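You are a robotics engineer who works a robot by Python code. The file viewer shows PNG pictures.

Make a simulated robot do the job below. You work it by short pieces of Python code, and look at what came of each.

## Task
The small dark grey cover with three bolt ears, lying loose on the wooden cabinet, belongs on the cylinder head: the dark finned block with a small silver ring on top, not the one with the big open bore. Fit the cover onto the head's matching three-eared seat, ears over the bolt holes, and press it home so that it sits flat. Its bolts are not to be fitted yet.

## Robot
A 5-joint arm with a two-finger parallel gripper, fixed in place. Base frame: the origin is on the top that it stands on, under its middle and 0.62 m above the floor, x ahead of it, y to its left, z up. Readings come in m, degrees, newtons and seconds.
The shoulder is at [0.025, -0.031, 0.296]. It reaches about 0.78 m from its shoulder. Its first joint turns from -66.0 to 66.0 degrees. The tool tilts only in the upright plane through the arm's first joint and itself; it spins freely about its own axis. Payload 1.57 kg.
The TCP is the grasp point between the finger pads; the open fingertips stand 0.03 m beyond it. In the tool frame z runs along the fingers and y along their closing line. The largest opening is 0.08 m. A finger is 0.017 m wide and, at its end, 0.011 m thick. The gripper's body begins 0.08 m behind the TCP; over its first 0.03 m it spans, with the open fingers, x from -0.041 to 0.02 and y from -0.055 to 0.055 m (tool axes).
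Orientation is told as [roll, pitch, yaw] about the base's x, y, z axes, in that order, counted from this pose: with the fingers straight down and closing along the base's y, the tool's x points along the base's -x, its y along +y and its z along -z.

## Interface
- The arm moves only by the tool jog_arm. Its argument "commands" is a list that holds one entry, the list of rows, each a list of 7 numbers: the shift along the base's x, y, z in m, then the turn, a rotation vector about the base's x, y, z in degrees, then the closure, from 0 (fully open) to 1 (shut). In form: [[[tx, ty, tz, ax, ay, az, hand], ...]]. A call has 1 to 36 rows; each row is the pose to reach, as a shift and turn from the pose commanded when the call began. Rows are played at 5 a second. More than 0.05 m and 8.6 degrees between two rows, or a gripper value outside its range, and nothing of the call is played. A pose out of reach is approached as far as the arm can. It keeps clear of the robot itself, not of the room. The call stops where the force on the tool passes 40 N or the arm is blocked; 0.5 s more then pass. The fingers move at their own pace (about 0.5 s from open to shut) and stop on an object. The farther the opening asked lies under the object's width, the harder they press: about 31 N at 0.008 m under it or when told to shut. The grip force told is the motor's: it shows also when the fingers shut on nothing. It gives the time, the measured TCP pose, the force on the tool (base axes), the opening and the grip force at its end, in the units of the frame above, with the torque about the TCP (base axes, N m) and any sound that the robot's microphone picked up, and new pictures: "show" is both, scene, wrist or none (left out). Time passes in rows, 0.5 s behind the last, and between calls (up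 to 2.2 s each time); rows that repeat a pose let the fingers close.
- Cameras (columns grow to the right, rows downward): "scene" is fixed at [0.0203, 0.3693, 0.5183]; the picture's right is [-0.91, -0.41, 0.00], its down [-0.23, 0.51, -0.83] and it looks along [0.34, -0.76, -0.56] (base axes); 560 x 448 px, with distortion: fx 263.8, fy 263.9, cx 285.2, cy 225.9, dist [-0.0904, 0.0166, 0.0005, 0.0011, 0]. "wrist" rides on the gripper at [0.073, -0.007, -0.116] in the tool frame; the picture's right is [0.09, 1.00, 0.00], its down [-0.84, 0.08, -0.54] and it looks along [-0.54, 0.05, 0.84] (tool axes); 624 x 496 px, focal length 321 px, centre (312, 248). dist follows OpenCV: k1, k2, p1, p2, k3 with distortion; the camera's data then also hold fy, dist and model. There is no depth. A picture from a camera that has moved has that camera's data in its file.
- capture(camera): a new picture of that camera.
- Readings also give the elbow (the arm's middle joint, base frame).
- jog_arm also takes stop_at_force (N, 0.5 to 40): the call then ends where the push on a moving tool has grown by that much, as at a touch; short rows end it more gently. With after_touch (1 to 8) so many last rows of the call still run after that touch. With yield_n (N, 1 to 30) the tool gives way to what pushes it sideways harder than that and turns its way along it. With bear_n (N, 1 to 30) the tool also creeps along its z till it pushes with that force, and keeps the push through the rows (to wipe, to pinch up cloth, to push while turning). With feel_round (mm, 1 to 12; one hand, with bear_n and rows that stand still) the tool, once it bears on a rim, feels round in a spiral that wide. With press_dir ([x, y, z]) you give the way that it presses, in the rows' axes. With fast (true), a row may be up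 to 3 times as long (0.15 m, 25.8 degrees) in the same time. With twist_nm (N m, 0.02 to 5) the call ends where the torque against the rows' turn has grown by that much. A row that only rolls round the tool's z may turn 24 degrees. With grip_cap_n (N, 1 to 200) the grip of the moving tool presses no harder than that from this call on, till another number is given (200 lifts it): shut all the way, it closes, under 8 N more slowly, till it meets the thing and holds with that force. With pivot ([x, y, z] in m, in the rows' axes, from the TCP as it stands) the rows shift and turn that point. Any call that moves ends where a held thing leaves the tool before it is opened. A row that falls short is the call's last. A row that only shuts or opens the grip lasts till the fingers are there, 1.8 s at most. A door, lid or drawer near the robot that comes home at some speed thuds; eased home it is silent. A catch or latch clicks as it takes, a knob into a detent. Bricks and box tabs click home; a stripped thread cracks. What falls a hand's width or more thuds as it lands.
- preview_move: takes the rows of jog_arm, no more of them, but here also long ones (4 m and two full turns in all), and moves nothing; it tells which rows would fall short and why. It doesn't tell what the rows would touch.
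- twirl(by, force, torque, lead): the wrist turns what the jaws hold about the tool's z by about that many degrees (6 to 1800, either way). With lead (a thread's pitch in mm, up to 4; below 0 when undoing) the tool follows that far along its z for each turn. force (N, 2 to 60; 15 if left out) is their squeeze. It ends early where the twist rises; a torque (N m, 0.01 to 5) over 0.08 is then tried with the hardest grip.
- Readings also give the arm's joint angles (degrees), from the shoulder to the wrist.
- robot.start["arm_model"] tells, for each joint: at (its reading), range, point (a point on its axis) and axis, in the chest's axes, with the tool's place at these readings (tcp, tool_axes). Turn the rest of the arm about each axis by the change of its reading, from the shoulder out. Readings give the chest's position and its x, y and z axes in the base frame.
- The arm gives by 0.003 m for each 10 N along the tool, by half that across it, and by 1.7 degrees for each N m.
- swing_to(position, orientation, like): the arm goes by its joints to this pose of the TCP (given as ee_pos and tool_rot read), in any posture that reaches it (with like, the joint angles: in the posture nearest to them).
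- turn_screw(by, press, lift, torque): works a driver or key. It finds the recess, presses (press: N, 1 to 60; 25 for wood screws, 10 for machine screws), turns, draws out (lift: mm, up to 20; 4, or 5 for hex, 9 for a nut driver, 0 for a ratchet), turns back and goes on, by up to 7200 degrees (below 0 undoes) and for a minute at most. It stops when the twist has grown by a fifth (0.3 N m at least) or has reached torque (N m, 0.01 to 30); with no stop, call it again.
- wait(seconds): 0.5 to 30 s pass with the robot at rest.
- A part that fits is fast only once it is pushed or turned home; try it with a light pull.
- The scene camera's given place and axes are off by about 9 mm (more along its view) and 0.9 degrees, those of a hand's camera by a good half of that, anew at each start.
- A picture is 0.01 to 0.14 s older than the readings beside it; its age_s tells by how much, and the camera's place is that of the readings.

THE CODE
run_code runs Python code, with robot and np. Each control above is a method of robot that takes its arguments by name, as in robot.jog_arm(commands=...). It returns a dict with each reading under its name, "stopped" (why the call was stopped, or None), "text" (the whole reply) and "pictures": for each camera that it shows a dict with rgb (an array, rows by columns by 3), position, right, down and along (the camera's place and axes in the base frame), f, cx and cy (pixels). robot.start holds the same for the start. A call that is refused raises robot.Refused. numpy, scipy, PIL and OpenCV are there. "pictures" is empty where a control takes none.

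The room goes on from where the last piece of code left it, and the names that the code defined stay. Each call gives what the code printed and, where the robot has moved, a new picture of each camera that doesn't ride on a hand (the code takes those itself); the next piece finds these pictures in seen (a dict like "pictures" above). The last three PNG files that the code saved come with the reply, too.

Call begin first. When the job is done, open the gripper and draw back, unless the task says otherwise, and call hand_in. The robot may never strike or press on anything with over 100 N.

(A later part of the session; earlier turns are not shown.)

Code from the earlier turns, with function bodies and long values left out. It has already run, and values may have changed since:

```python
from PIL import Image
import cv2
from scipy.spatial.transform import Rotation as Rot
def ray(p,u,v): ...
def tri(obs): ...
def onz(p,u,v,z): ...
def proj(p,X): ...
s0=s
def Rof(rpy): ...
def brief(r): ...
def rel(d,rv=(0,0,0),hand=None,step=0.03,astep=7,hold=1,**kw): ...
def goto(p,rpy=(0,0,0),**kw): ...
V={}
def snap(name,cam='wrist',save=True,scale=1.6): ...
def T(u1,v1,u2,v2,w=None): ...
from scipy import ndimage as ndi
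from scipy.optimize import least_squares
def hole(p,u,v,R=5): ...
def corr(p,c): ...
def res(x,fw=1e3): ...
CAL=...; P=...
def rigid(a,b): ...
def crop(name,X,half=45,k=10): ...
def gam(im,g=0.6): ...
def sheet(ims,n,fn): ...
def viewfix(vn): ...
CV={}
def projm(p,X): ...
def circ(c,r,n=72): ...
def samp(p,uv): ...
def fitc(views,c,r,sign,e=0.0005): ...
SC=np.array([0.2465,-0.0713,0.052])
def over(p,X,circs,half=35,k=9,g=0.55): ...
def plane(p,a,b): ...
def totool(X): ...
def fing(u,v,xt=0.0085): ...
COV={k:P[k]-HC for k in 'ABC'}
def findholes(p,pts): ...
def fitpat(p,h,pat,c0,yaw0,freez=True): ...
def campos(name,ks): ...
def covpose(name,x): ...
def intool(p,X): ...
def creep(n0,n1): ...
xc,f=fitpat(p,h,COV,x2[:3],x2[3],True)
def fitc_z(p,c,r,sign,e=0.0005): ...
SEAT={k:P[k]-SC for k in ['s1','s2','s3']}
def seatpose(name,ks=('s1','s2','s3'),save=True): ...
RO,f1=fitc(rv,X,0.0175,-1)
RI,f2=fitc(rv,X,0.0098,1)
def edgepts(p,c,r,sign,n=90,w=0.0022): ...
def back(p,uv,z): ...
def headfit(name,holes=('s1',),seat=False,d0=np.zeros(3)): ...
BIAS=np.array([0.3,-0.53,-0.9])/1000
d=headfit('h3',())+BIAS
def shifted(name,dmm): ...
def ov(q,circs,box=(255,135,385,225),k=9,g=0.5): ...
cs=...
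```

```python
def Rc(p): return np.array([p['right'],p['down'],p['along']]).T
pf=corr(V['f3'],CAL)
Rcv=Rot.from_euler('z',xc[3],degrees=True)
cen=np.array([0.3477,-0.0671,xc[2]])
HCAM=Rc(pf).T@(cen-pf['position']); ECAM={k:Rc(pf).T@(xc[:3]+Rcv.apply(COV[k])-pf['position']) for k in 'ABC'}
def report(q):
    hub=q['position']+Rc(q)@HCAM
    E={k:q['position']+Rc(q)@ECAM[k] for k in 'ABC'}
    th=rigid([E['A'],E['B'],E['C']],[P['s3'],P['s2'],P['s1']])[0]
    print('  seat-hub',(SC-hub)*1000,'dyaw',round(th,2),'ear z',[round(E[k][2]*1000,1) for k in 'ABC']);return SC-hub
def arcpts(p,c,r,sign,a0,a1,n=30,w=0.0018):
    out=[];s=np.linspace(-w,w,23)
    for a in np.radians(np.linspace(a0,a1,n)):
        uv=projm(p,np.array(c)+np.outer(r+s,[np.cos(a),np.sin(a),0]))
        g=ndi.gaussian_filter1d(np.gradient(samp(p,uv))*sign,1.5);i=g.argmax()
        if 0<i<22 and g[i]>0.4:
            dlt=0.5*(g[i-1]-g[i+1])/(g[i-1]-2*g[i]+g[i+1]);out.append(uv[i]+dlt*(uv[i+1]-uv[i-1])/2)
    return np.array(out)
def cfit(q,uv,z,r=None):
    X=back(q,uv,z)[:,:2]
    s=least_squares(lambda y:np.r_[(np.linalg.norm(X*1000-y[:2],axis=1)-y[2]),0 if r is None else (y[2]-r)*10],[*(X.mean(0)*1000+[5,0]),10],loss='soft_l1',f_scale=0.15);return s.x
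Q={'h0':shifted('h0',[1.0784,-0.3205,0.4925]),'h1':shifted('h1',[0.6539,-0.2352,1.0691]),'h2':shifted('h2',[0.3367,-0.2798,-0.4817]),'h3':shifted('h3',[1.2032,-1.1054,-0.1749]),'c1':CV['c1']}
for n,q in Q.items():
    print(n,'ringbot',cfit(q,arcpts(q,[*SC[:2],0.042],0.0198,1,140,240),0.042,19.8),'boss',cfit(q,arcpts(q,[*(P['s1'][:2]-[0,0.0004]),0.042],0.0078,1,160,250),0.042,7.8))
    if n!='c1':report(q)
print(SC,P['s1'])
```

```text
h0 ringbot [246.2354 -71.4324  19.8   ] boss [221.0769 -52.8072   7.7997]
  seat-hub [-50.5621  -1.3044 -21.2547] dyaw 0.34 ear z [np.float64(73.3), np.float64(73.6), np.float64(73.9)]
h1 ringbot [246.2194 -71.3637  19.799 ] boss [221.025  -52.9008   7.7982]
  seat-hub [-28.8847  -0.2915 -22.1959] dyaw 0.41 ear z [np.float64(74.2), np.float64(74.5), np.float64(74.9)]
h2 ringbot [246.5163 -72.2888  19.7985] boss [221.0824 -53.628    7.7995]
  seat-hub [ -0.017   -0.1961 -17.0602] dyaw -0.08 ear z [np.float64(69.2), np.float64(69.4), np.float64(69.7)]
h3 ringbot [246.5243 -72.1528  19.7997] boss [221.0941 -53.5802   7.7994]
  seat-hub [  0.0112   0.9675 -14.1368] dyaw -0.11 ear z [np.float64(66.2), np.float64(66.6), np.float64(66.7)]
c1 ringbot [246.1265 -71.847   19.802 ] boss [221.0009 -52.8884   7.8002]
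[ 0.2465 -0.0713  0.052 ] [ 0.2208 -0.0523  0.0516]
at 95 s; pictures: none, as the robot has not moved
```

```python
def align(name):
    p=corr(V[name],CAL);d=np.zeros(3)
    for it in range(3):
        q=dict(p);q['position']=p['position']+d
        cs=[(RO[:3],RO[3],-1),(RI[:3],RI[3],1)];E=[edgepts(q,*c) for c in cs]
        def f(d):
            q=dict(p);q['position']=p['position']+d/1000
            return np.concatenate([(np.linalg.norm((back(q,e,c[0][2])-c[0])[:,:2],axis=1)-c[1])*500 for e,c in zip(E,cs)])
        d=least_squares(f,d*1000,loss='soft_l1',f_scale=0.15).x/1000
    q=dict(p);q['position']=p['position']+d
    o1=cfit(q,arcpts(q,[0.2464,-0.072,0.042],0.0198,1,140,240),0.042,19.8)[:2]-[246.23,-71.40]
    o2=cfit(q,arcpts(q,[0.2211,-0.0534,0.042],0.0078,1,160,250),0.042,7.8)[:2]-[221.05,-52.85]
    print('offsets',o1,o2);q['position']=q['position']-np.r_[(o1+o2)/2000,0];report(q);return q
r=rel([0.0001,0.0001,-0.006],step=0.0005,hold=0,stop_at_force=4);print(r['text'])
snap('i0',save=False);q=align('i0');creep('f3','i0')
gam(Image.fromarray(V['i0']['rgb']).crop((225,110,405,310)).resize((900,1000),Image.BICUBIC)).save('z.png')
```

```text
t 97.1 pos [0.2459, -0.0707, 0.075] rot [0.0, 0.1, 0.3] F [2.2, 0.4, -0.2] T [-0.19, 0.03, -0.02] w 0.0372 ff 17.5 stop stopped in row 10: the force on the tool changed by as much as was asked; the commanded pose now lies on the row's line, as far along as the tool got
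time: 97.1
ee_pos: [0.2459, -0.0707, 0.075]
tool_rot: [0.0, 0.1, 0.3]
contact_force: [2.2, 0.4, -0.2]
ft_torque: [-0.19, 0.03, -0.02]
width: 0.0372
finger_force: 17.5
joint angles: [16.1, 7.4, 0.0, 145.5, 0.0, 27.3, -16.4]
elbow: [0.0929, -0.0258, 0.5449]
joints allow a turn about the tool's z of: [180.0, -150.0]
chest position: [0.0009, 0.0004, 0.2954]
chest axes: [[1.0, 0.0, 0.0], [0.0, 1.0, 0.0], [0.0, 0.0, 1.0]]
heard: snap
stopped in row 10: the force on the tool changed by as much as was asked; the commanded pose now lies on the row's line, as far along as the tool got
offsets [ 0.3151 -0.8668] [ 0.1135 -0.8354]
  seat-hub [ -0.8825   0.0367 -11.6413] dyaw -0.08 ear z [np.float64(63.7), np.float64(64.0), np.float64(64.3)]
f3 i0 [[-0.07999999821186066, -0.1599999964237213], [-0.36000001430511475, -0.20000000298023224], [-0.3100000023841858, -0.009999999776482582]]
at 97 s; pictures: scene, z.png
```

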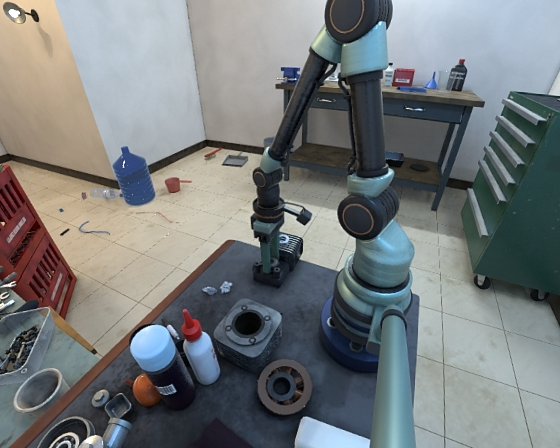

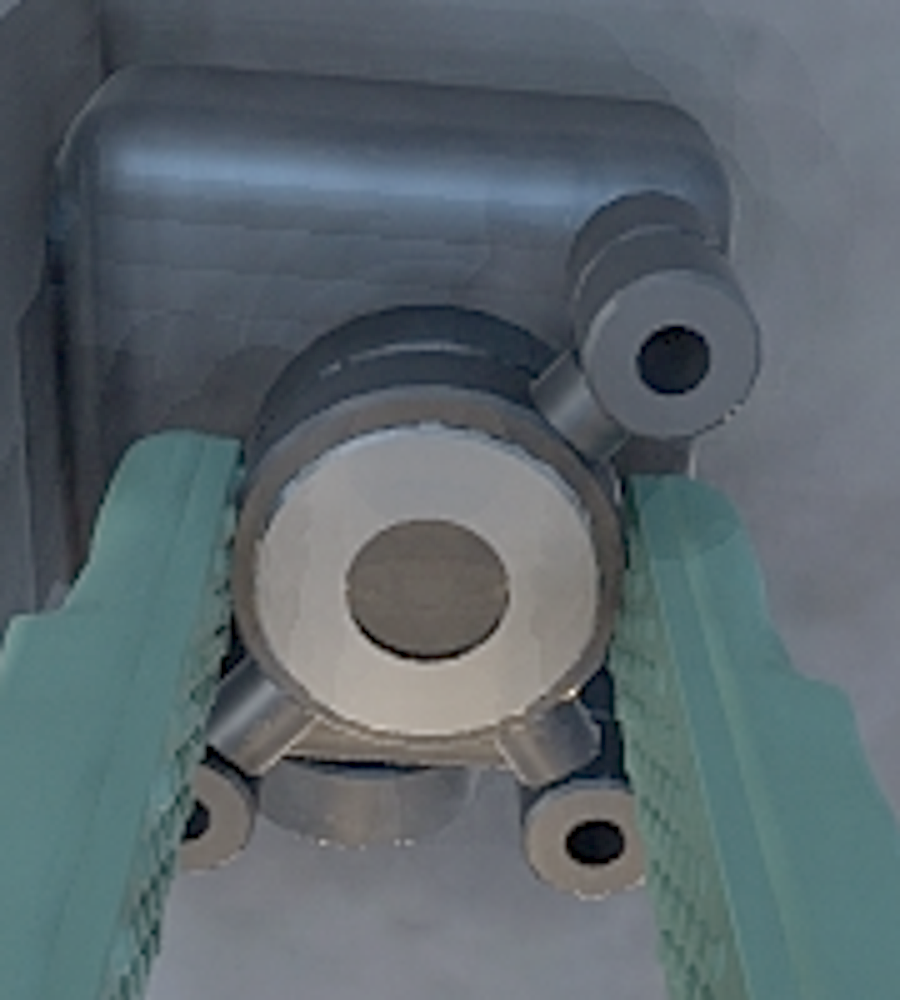

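```python
for i in range(5):
    r=rel([0,0,-0.0012],step=0.0006,hold=3)
    if 'heard' in r['text']: print([l for l in r['text'].split('\n') if 'heard' in l])
    if r['contact_force'][2]>14: break
snap('i1',save=False);q=align('i1');creep('f3','i1')
n=i+1
r=rel([0,0,0.0012*n],step=0.001,hold=3)
for i in range(3):
    r=rel([0,0,0.0007],hold=3)
    if 'heard' in r['text']: print([l for l in r['text'].split('\n') if 'heard' in l])
    if r['contact_force'][2]<-3: break
snap('i2',save=False);q=align('i2');creep('f3','i2')
gam(Image.fromarray(V['i2']['rgb']).crop((225,110,405,310)).resize((900,1000),Image.BICUBIC)).save('z.png')
```

```text
t 98.1 pos [0.2459, -0.0708, 0.075] rot [0.0, 0.1, 0.3] F [2.9, 2.4, 3.1] T [-0.19, 0.04, 0.01] w 0.0372 ff 17.3 stop None
t 99.2 pos [0.2459, -0.0708, 0.075] rot [0.0, 0.1, 0.3] F [1.9, 3.1, 7.8] T [-0.11, 0.01, 0.02] w 0.0372 ff 18.0 stop None
t 100.3 pos [0.2459, -0.0708, 0.075] rot [0.0, 0.1, 0.3] F [1.3, 2.9, 8.9] T [0.0, -0.01, 0.04] w 0.0372 ff 17.8 stop None
t 101.4 pos [0.2459, -0.0708, 0.075] rot [0.0, 0.1, 0.3] F [0.1, 4.0, 12.4] T [0.08, -0.01, -0.01] w 0.0372 ff 17.9 stop None
t 102.5 pos [0.246, -0.0708, 0.0747] rot [0.0, 0.1, 0.4] F [-1.2, 3.1, 18.4] T [0.15, 0.03, 0.05] w 0.0372 ff 18.0 stop None
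offsets [ 0.2972 -0.9012] [ 0.1128 -0.8312]
  seat-hub [ -0.9096   0.0538 -11.3078] dyaw -0.18 ear z [np.float64(63.4), np.float64(63.7), np.float64(64.0)]
f3 i1 [[-0.07999999821186066, 0.10999999940395355], [-0.05000000074505806, 0.11999999731779099], [-0.3199999928474426, 0.33000001311302185]]
t 104.4 pos [0.2459, -0.0708, 0.0747] rot [0.0, 0.1, 0.4] F [3.6, 2.8, 0.0] T [0.15, -0.04, 0.06] w 0.0372 ff 18.2 stop None
t 105.3 pos [0.2455, -0.0709, 0.0747] rot [0.0, 0.1, 0.5] F [2.2, 1.7, -3.6] T [0.09, -0.04, 0.11] w 0.0372 ff 17.5 stop None
offsets [ 0.1667 -0.9055] [-0.098  -0.9342]
  seat-hub [ -0.8908  -0.0027 -11.3338] dyaw -0.34 ear z [np.float64(63.5), np.float64(63.8), np.float64(63.9)]
f3 i2 [[-0.12999999523162842, 0.09000000357627869], [-0.15000000596046448, 0.10000000149011612], [-0.3499999940395355, 0.3400000035762787]]
at 105 s; pictures: scene, z.png
```

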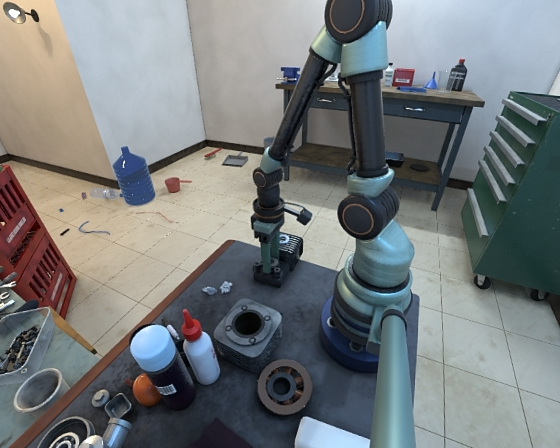

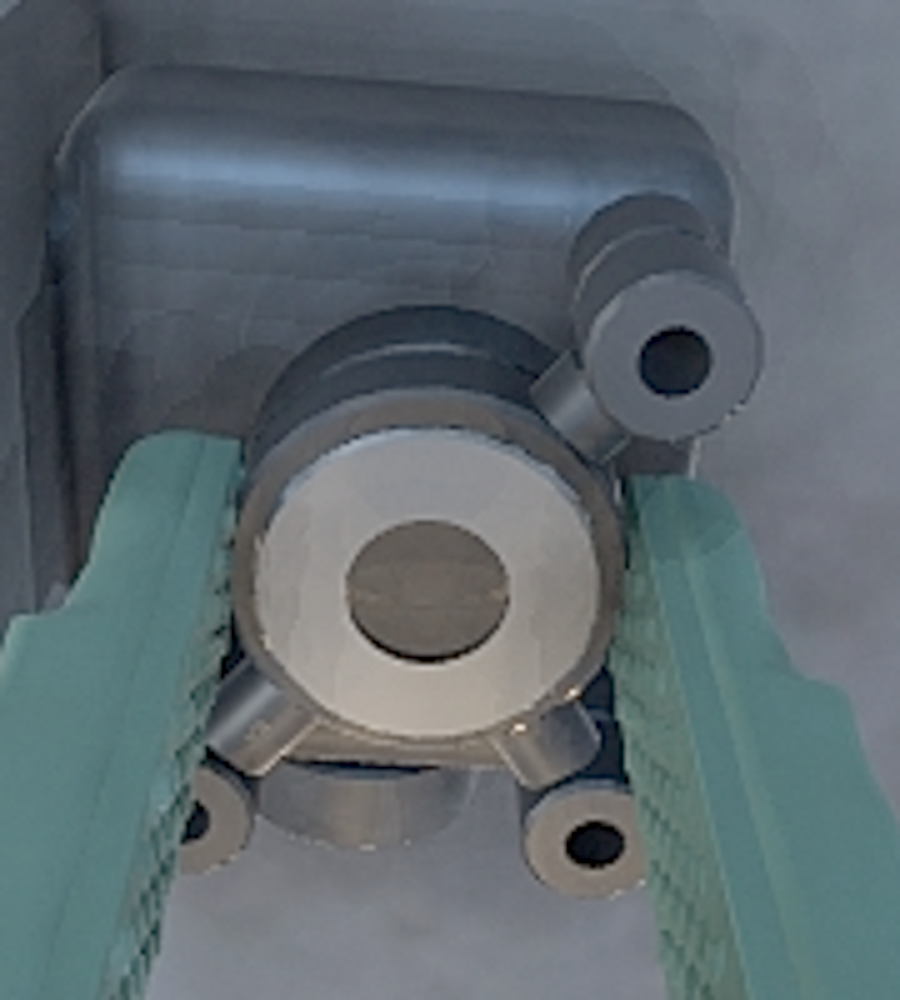

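```python
rel([0,0,-0.001],hold=2)
r=rel([0,0,0],hand=0.43,hold=5)
r=rel([0,0.001,0.045],step=0.004,hold=1,stop_at_force=6)
r=rel([0,0,0],hand=0.0,hold=2)
goto([0.285,-0.06,0.13],(0,0,0),hold=3);snap('j0')
goto([0.30,-0.06,0.14],(0,0,-90),hold=1)
goto([0.355,-0.09,0.10],(0,0,-90),hold=3);snap('j1',save=False)
goto([0.33,-0.07,0.14],(0,0,-90),hold=1)
goto([0.26,-0.06,0.135],(0,0,-90),hold=3);snap('j2',save=False)
sheet([gam(crop(n,SC+[0,0,0.005],90,4)) for n in ['j1','j2']],2,'z.png')
for n in ['j0','j1','j2']:
    p=corr(V[n],CAL);pts={k:P[k]+[0,0,0.012] for k in ['s1','s2','s3']}
    h=findholes(p,pts);print(n,fitpat(p,h,SEAT,SC+[0,0,0.012],0,True))
```

```text
t 106.1 pos [0.2455, -0.0709, 0.0747] rot [0.0, 0.1, 0.5] F [-0.3, -0.5, 0.3] T [0.0, 0.02, 0.25] w 0.0372 ff 17.5 stop None
t 107.9 pos [0.2455, -0.0709, 0.0747] rot [0.0, 0.1, 0.1] F [-0.1, -0.8, -1.1] T [0.01, 0.01, 0.02] w 0.0453 ff 0.1 stop None
t 110.8 pos [0.2448, -0.0698, 0.1212] rot [0.0, 0.1, 0.1] F [0.4, 1.0, 0.7] T [0.03, 0.02, 0.03] w 0.0453 ff 0.1 stop None
t 111.8 pos [0.2449, -0.0698, 0.1212] rot [0.0, 0.1, 0.1] F [-0.3, -0.3, -0.2] T [-0.01, 0.03, 0.01] w 0.0799 ff 0.0 stop None
t 112.9 pos [0.2843, -0.0595, 0.1284] rot [0.0, 0.1, 0.1] F [-0.3, -0.5, 0.2] T [0.0, -0.01, 0.03] w 0.0799 ff 0.0 stop None
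t 115.9 pos [0.3007, -0.0602, 0.1403] rot [-0.1, 0.0, -90.2] F [0.1, 0.6, -0.4] T [0.02, -0.01, 0.01] w 0.0799 ff 0.0 stop None
t 117.2 pos [0.3559, -0.0904, 0.1001] rot [0.2, -0.1, -90.0] F [0.2, 0.4, 0.3] T [0.01, 0.0, 0.0] w 0.0799 ff 0.1 stop None
t 118.2 pos [0.3284, -0.07, 0.1406] rot [0.3, -0.1, -89.9] F [-0.3, -0.3, 0.0] T [-0.01, 0.02, -0.02] w 0.0799 ff 0.1 stop None
t 119.6 pos [0.2612, -0.0602, 0.1354] rot [-0.2, 0.1, -90.0] F [0.9, 0.5, -0.3] T [0.05, 0.0, 0.01] w 0.0799 ff 0.2 stop None
j0 (array([ 0.2457, -0.0716,  0.0635,  0.1441]), array([-0.018 , -0.0778, -0.0935,  0.1316,  0.1137, -0.0383, -0.0501]))
j1 (array([ 0.2455, -0.0715,  0.0648,  0.297 ]), array([ 0.114 , -0.0353, -0.0948, -0.1107, -0.0237,  0.1675,  0.076 ]))
j2 (array([ 0.2443, -0.0713,  0.0643,  0.1707]), array([-0.0512, -0.045 , -0.0112,  0.1255,  0.0702, -0.091 ,  0.0329]))
at 120 s; pictures: scene, j0.png, z.png
```

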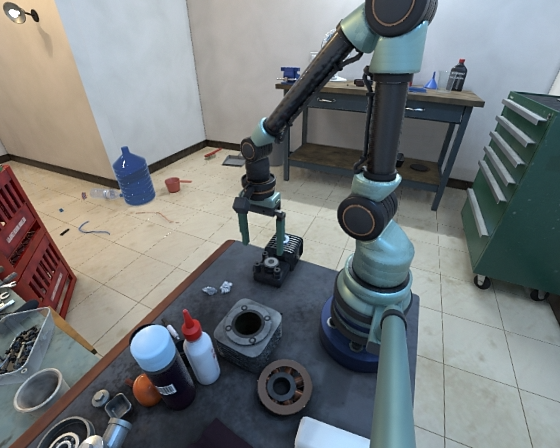

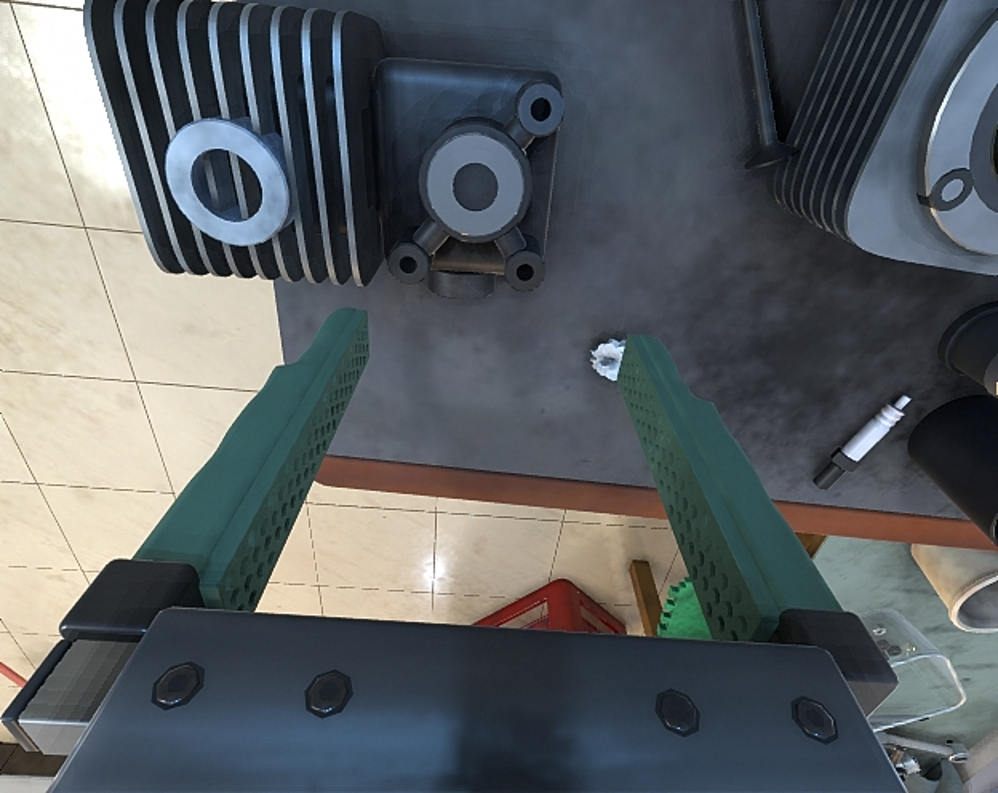

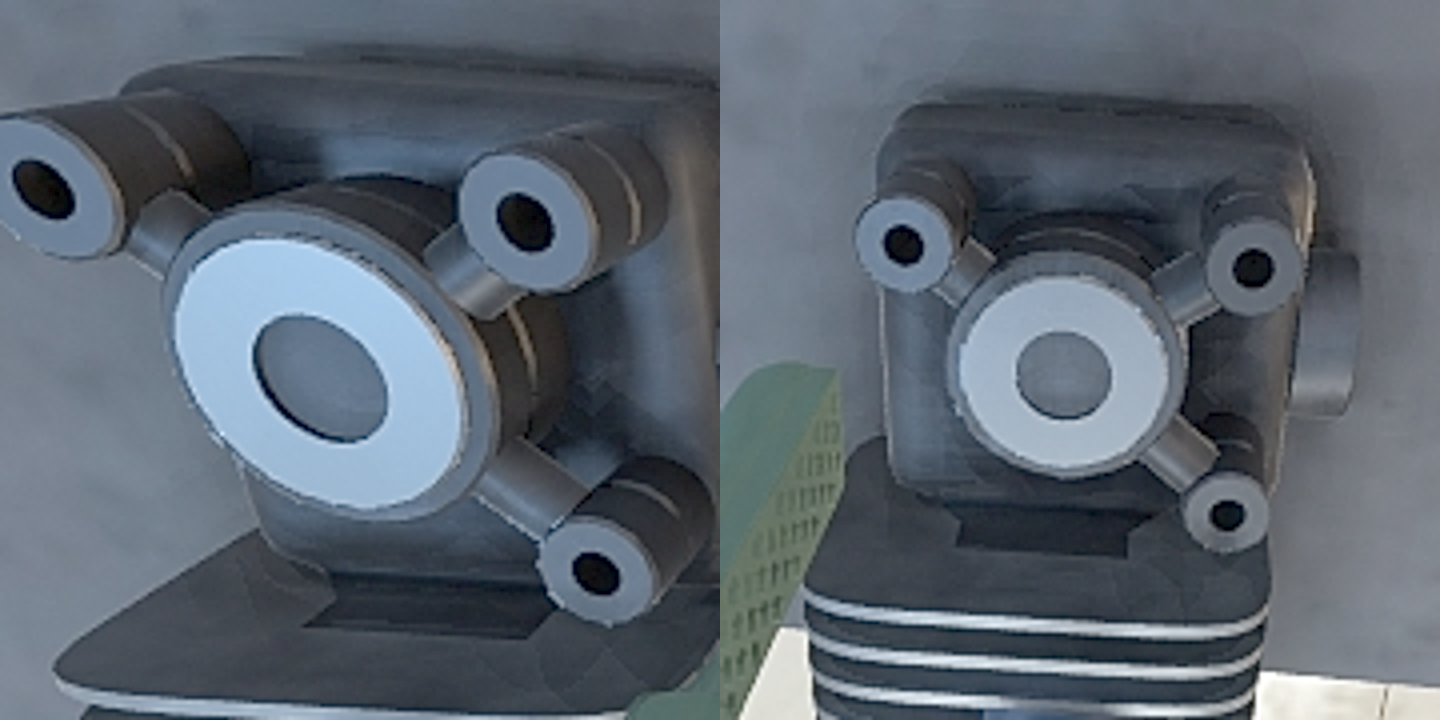

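```python
rel([0,0,0],hand=1.0,hold=6)
goto([0.246,-0.0713,0.11],(0,0,-90),hold=2,step=0.01)
goto([0.246,-0.0713,0.092],(0,0,-90),hold=2,step=0.005)
r=rel([0,0,-0.014],step=0.0007,hold=0,stop_at_force=3)
for i in range(8):
    r=rel([0,0,-0.0013],step=0.0007,hold=3)
    if 'heard' in r['text']: print([l for l in r['text'].split('\n') if 'heard' in l])
    if r['contact_force'][2]>23: break
snap('k0',save=False)
rel([0,0,0.012],step=0.002,hold=0)
rel([0,0,0.045],step=0.015,hold=1)
rel([0,0,0],hand=0,hold=3)
goto([0.355,-0.09,0.135],(0,0,-90),hold=1)
goto([0.355,-0.09,0.10],(0,0,-90),hold=3);snap('k1',save=False)
sheet([gam(crop(n,SC+[0,0,0.005],90,4)) for n in ['j1','k1']],2,'z.png')
```

```text
t 123.8 pos [0.2611, -0.0602, 0.1353] rot [-0.2, 0.1, -90.0] F [0.5, -0.3, 0.2] T [0.01, 0.0, 0.0] w 0.0007 ff 0.1 stop None
t 125.1 pos [0.2463, -0.0713, 0.11] rot [-0.2, 0.1, -90.0] F [-1.4, -0.7, -0.2] T [-0.03, 0.04, 0.01] w 0.0007 ff 0.1 stop None
t 126.4 pos [0.2453, -0.0708, 0.0912] rot [-0.2, 0.1, -90.0] F [0.8, -0.8, -0.3] T [0.0, 0.03, -0.02] w 0.0007 ff 0.0 stop None
t 128.7 pos [0.2466, -0.0725, 0.0871] rot [-0.2, 0.1, -90.0] F [0.3, -0.4, 0.2] T [-0.04, -0.01, 0.0] w 0.0007 ff 0.3 stop stopped in row 9: the force on the tool changed by as much as was asked; the commanded pose now lies on the row's line, as far along as the tool got
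t 129.7 pos [0.2467, -0.0725, 0.0871] rot [-0.2, 0.1, -90.0] F [-1.1, 0.6, 2.7] T [0.01, -0.02, 0.03] w 0.0006 ff 0.1 stop None
t 130.8 pos [0.2467, -0.0724, 0.0871] rot [-0.1, 0.1, -90.1] F [-0.9, -3.2, 9.0] T [-0.15, 0.0, -0.02] w 0.0006 ff 0.0 stop None
t 131.9 pos [0.2467, -0.0725, 0.0871] rot [-0.2, 0.1, -90.1] F [-1.7, 1.3, 12.2] T [0.02, -0.02, -0.06] w 0.0006 ff 0.1 stop None
t 133.0 pos [0.2467, -0.0725, 0.0871] rot [-0.2, 0.1, -90.1] F [-2.4, 1.5, 15.5] T [0.02, 0.05, -0.03] w 0.0006 ff 0.1 stop None
t 134.1 pos [0.2467, -0.0725, 0.0871] rot [-0.2, 0.1, -90.1] F [-3.2, -3.6, 21.8] T [-0.12, 0.09, 0.04] w 0.0006 ff 0.2 stop None
t 135.2 pos [0.2468, -0.0725, 0.0871] rot [-0.2, 0.1, -90.1] F [-4.2, 1.5, 25.3] T [0.03, 0.04, -0.03] w 0.0006 ff 0.1 stop None
t 136.7 pos [0.2449, -0.0725, 0.0892] rot [-0.3, 0.1, -90.0] F [0.1, 0.3, -0.4] T [0.02, 0.04, -0.02] w 0.0007 ff 0.0 stop None
t 137.7 pos [0.2452, -0.0718, 0.1361] rot [-0.2, 0.1, -90.0] F [0.1, 0.9, 0.0] T [-0.01, -0.01, -0.02] w 0.0007 ff 0.0 stop None
t 139.3 pos [0.2452, -0.0719, 0.1359] rot [-0.2, 0.1, -90.0] F [-0.4, -0.5, 0.4] T [-0.01, 0.0, -0.01] w 0.0802 ff 0.1 stop None
t 140.5 pos [0.3558, -0.0893, 0.1337] rot [0.1, -0.1, -90.0] F [0.5, -0.6, -0.6] T [-0.01, 0.03, -0.01] w 0.0802 ff 0.1 stop None
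t 141.6 pos [0.3543, -0.0909, 0.1002] rot [0.2, -0.1, -90.0] F [0.9, 0.0, -0.5] T [-0.01, -0.01, -0.01] w 0.0802 ff 0.1 stop None
at 142 s; pictures: scene, z.png
```

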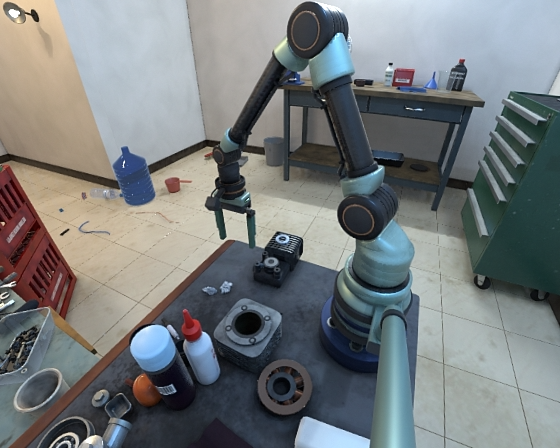

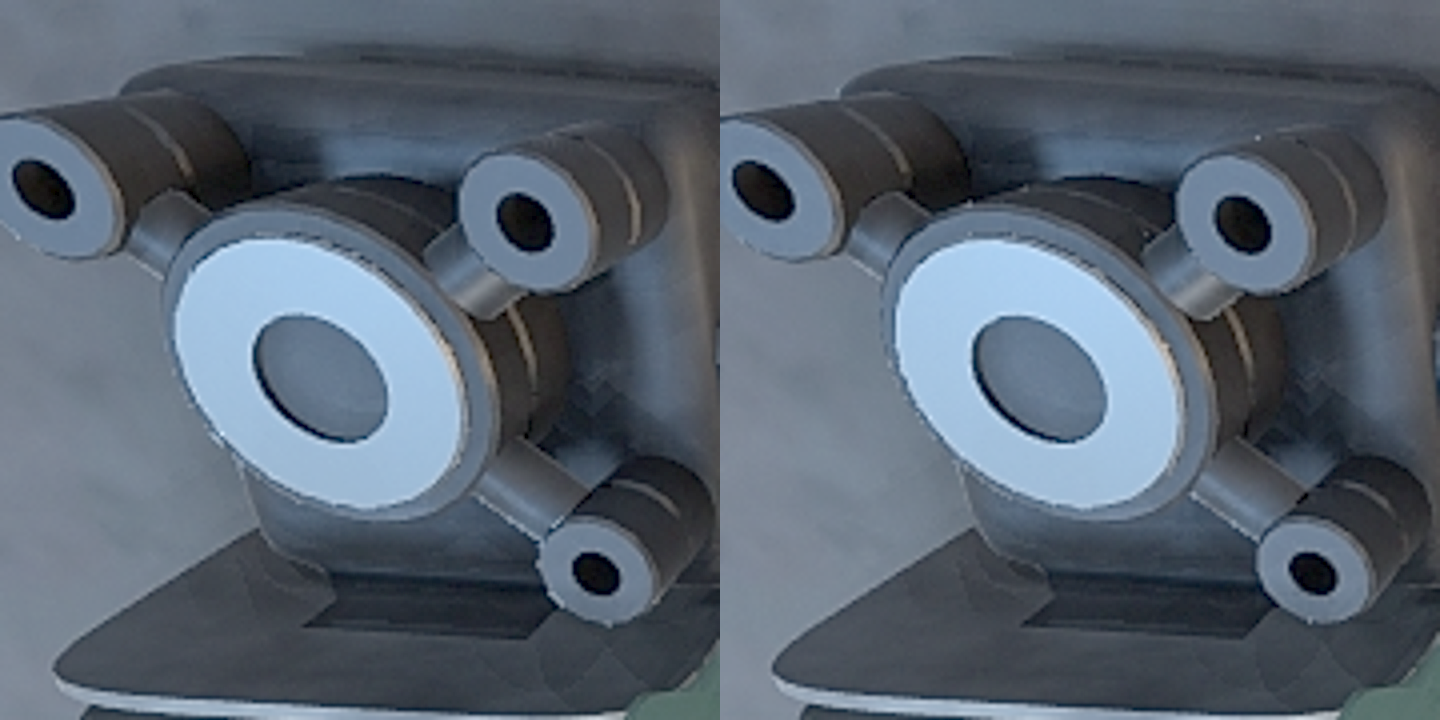

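```python
goto([0.35,-0.10,0.25],(0,0,-90),hold=1)
goto([0.27,-0.25,0.26],(0,0,0),hold=3)
sc=robot.capture(camera='scene')['pictures']['scene']
sheet([Image.fromarray(q['rgb']).crop((90,215,350,448)).resize((780,699),Image.BICUBIC) for q in (s0,sc)],2,'z.png')
```

```text
t 143.3 pos [0.3495, -0.0991, 0.2511] rot [0.2, -0.1, -90.1] F [0.2, -0.6, 0.7] T [0.03, 0.0, 0.01] w 0.0802 ff 0.1 stop None
t 146.6 pos [0.2713, -0.2495, 0.2603] rot [0.0, 0.0, 0.1] F [-0.2, 0.4, 0.2] T [-0.02, 0.0, 0.01] w 0.0802 ff 0.0 stop None
at 147 s; pictures: scene, z.png
```

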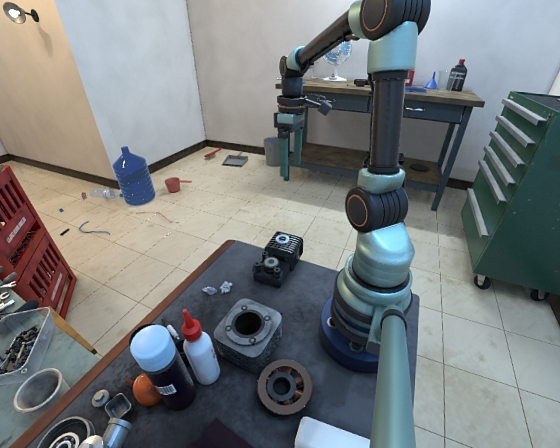

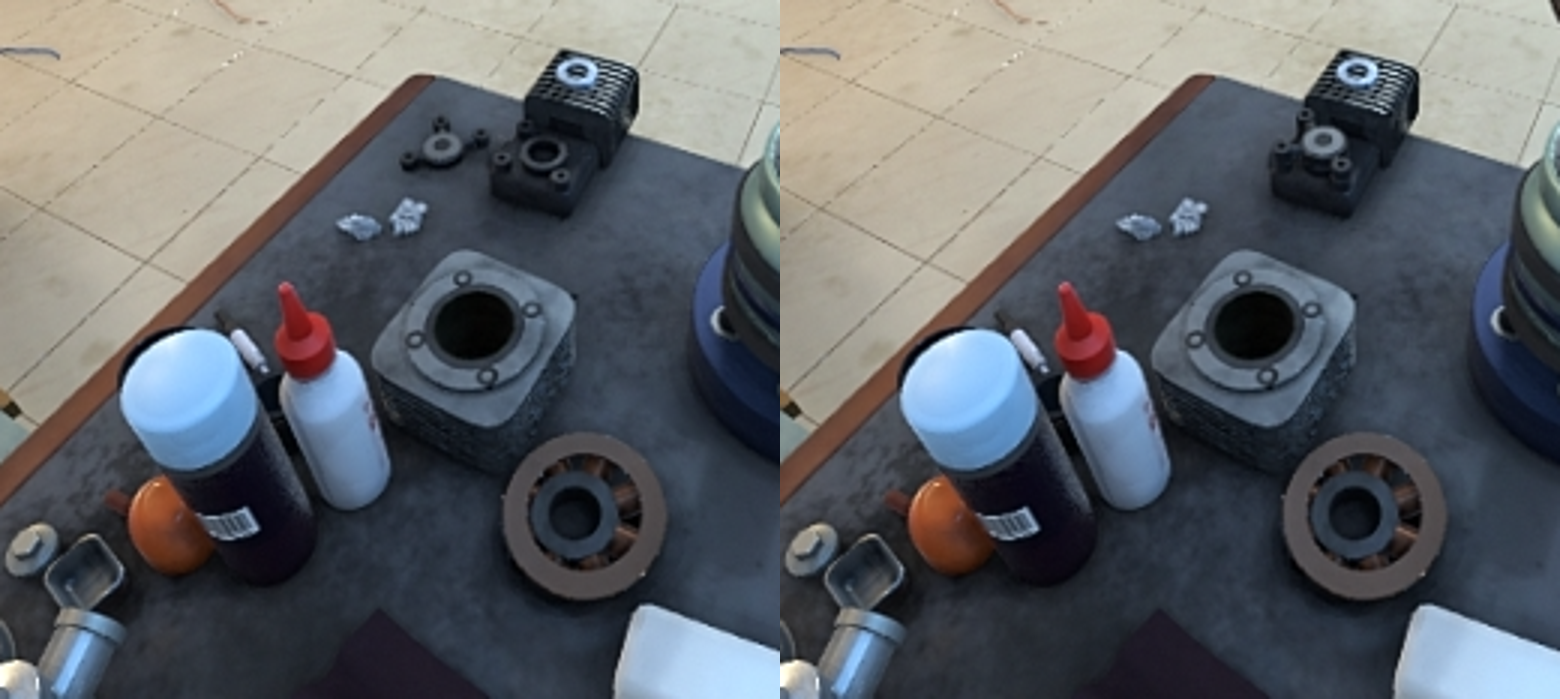

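Request:
hand_in()

```text
Handed in.
```

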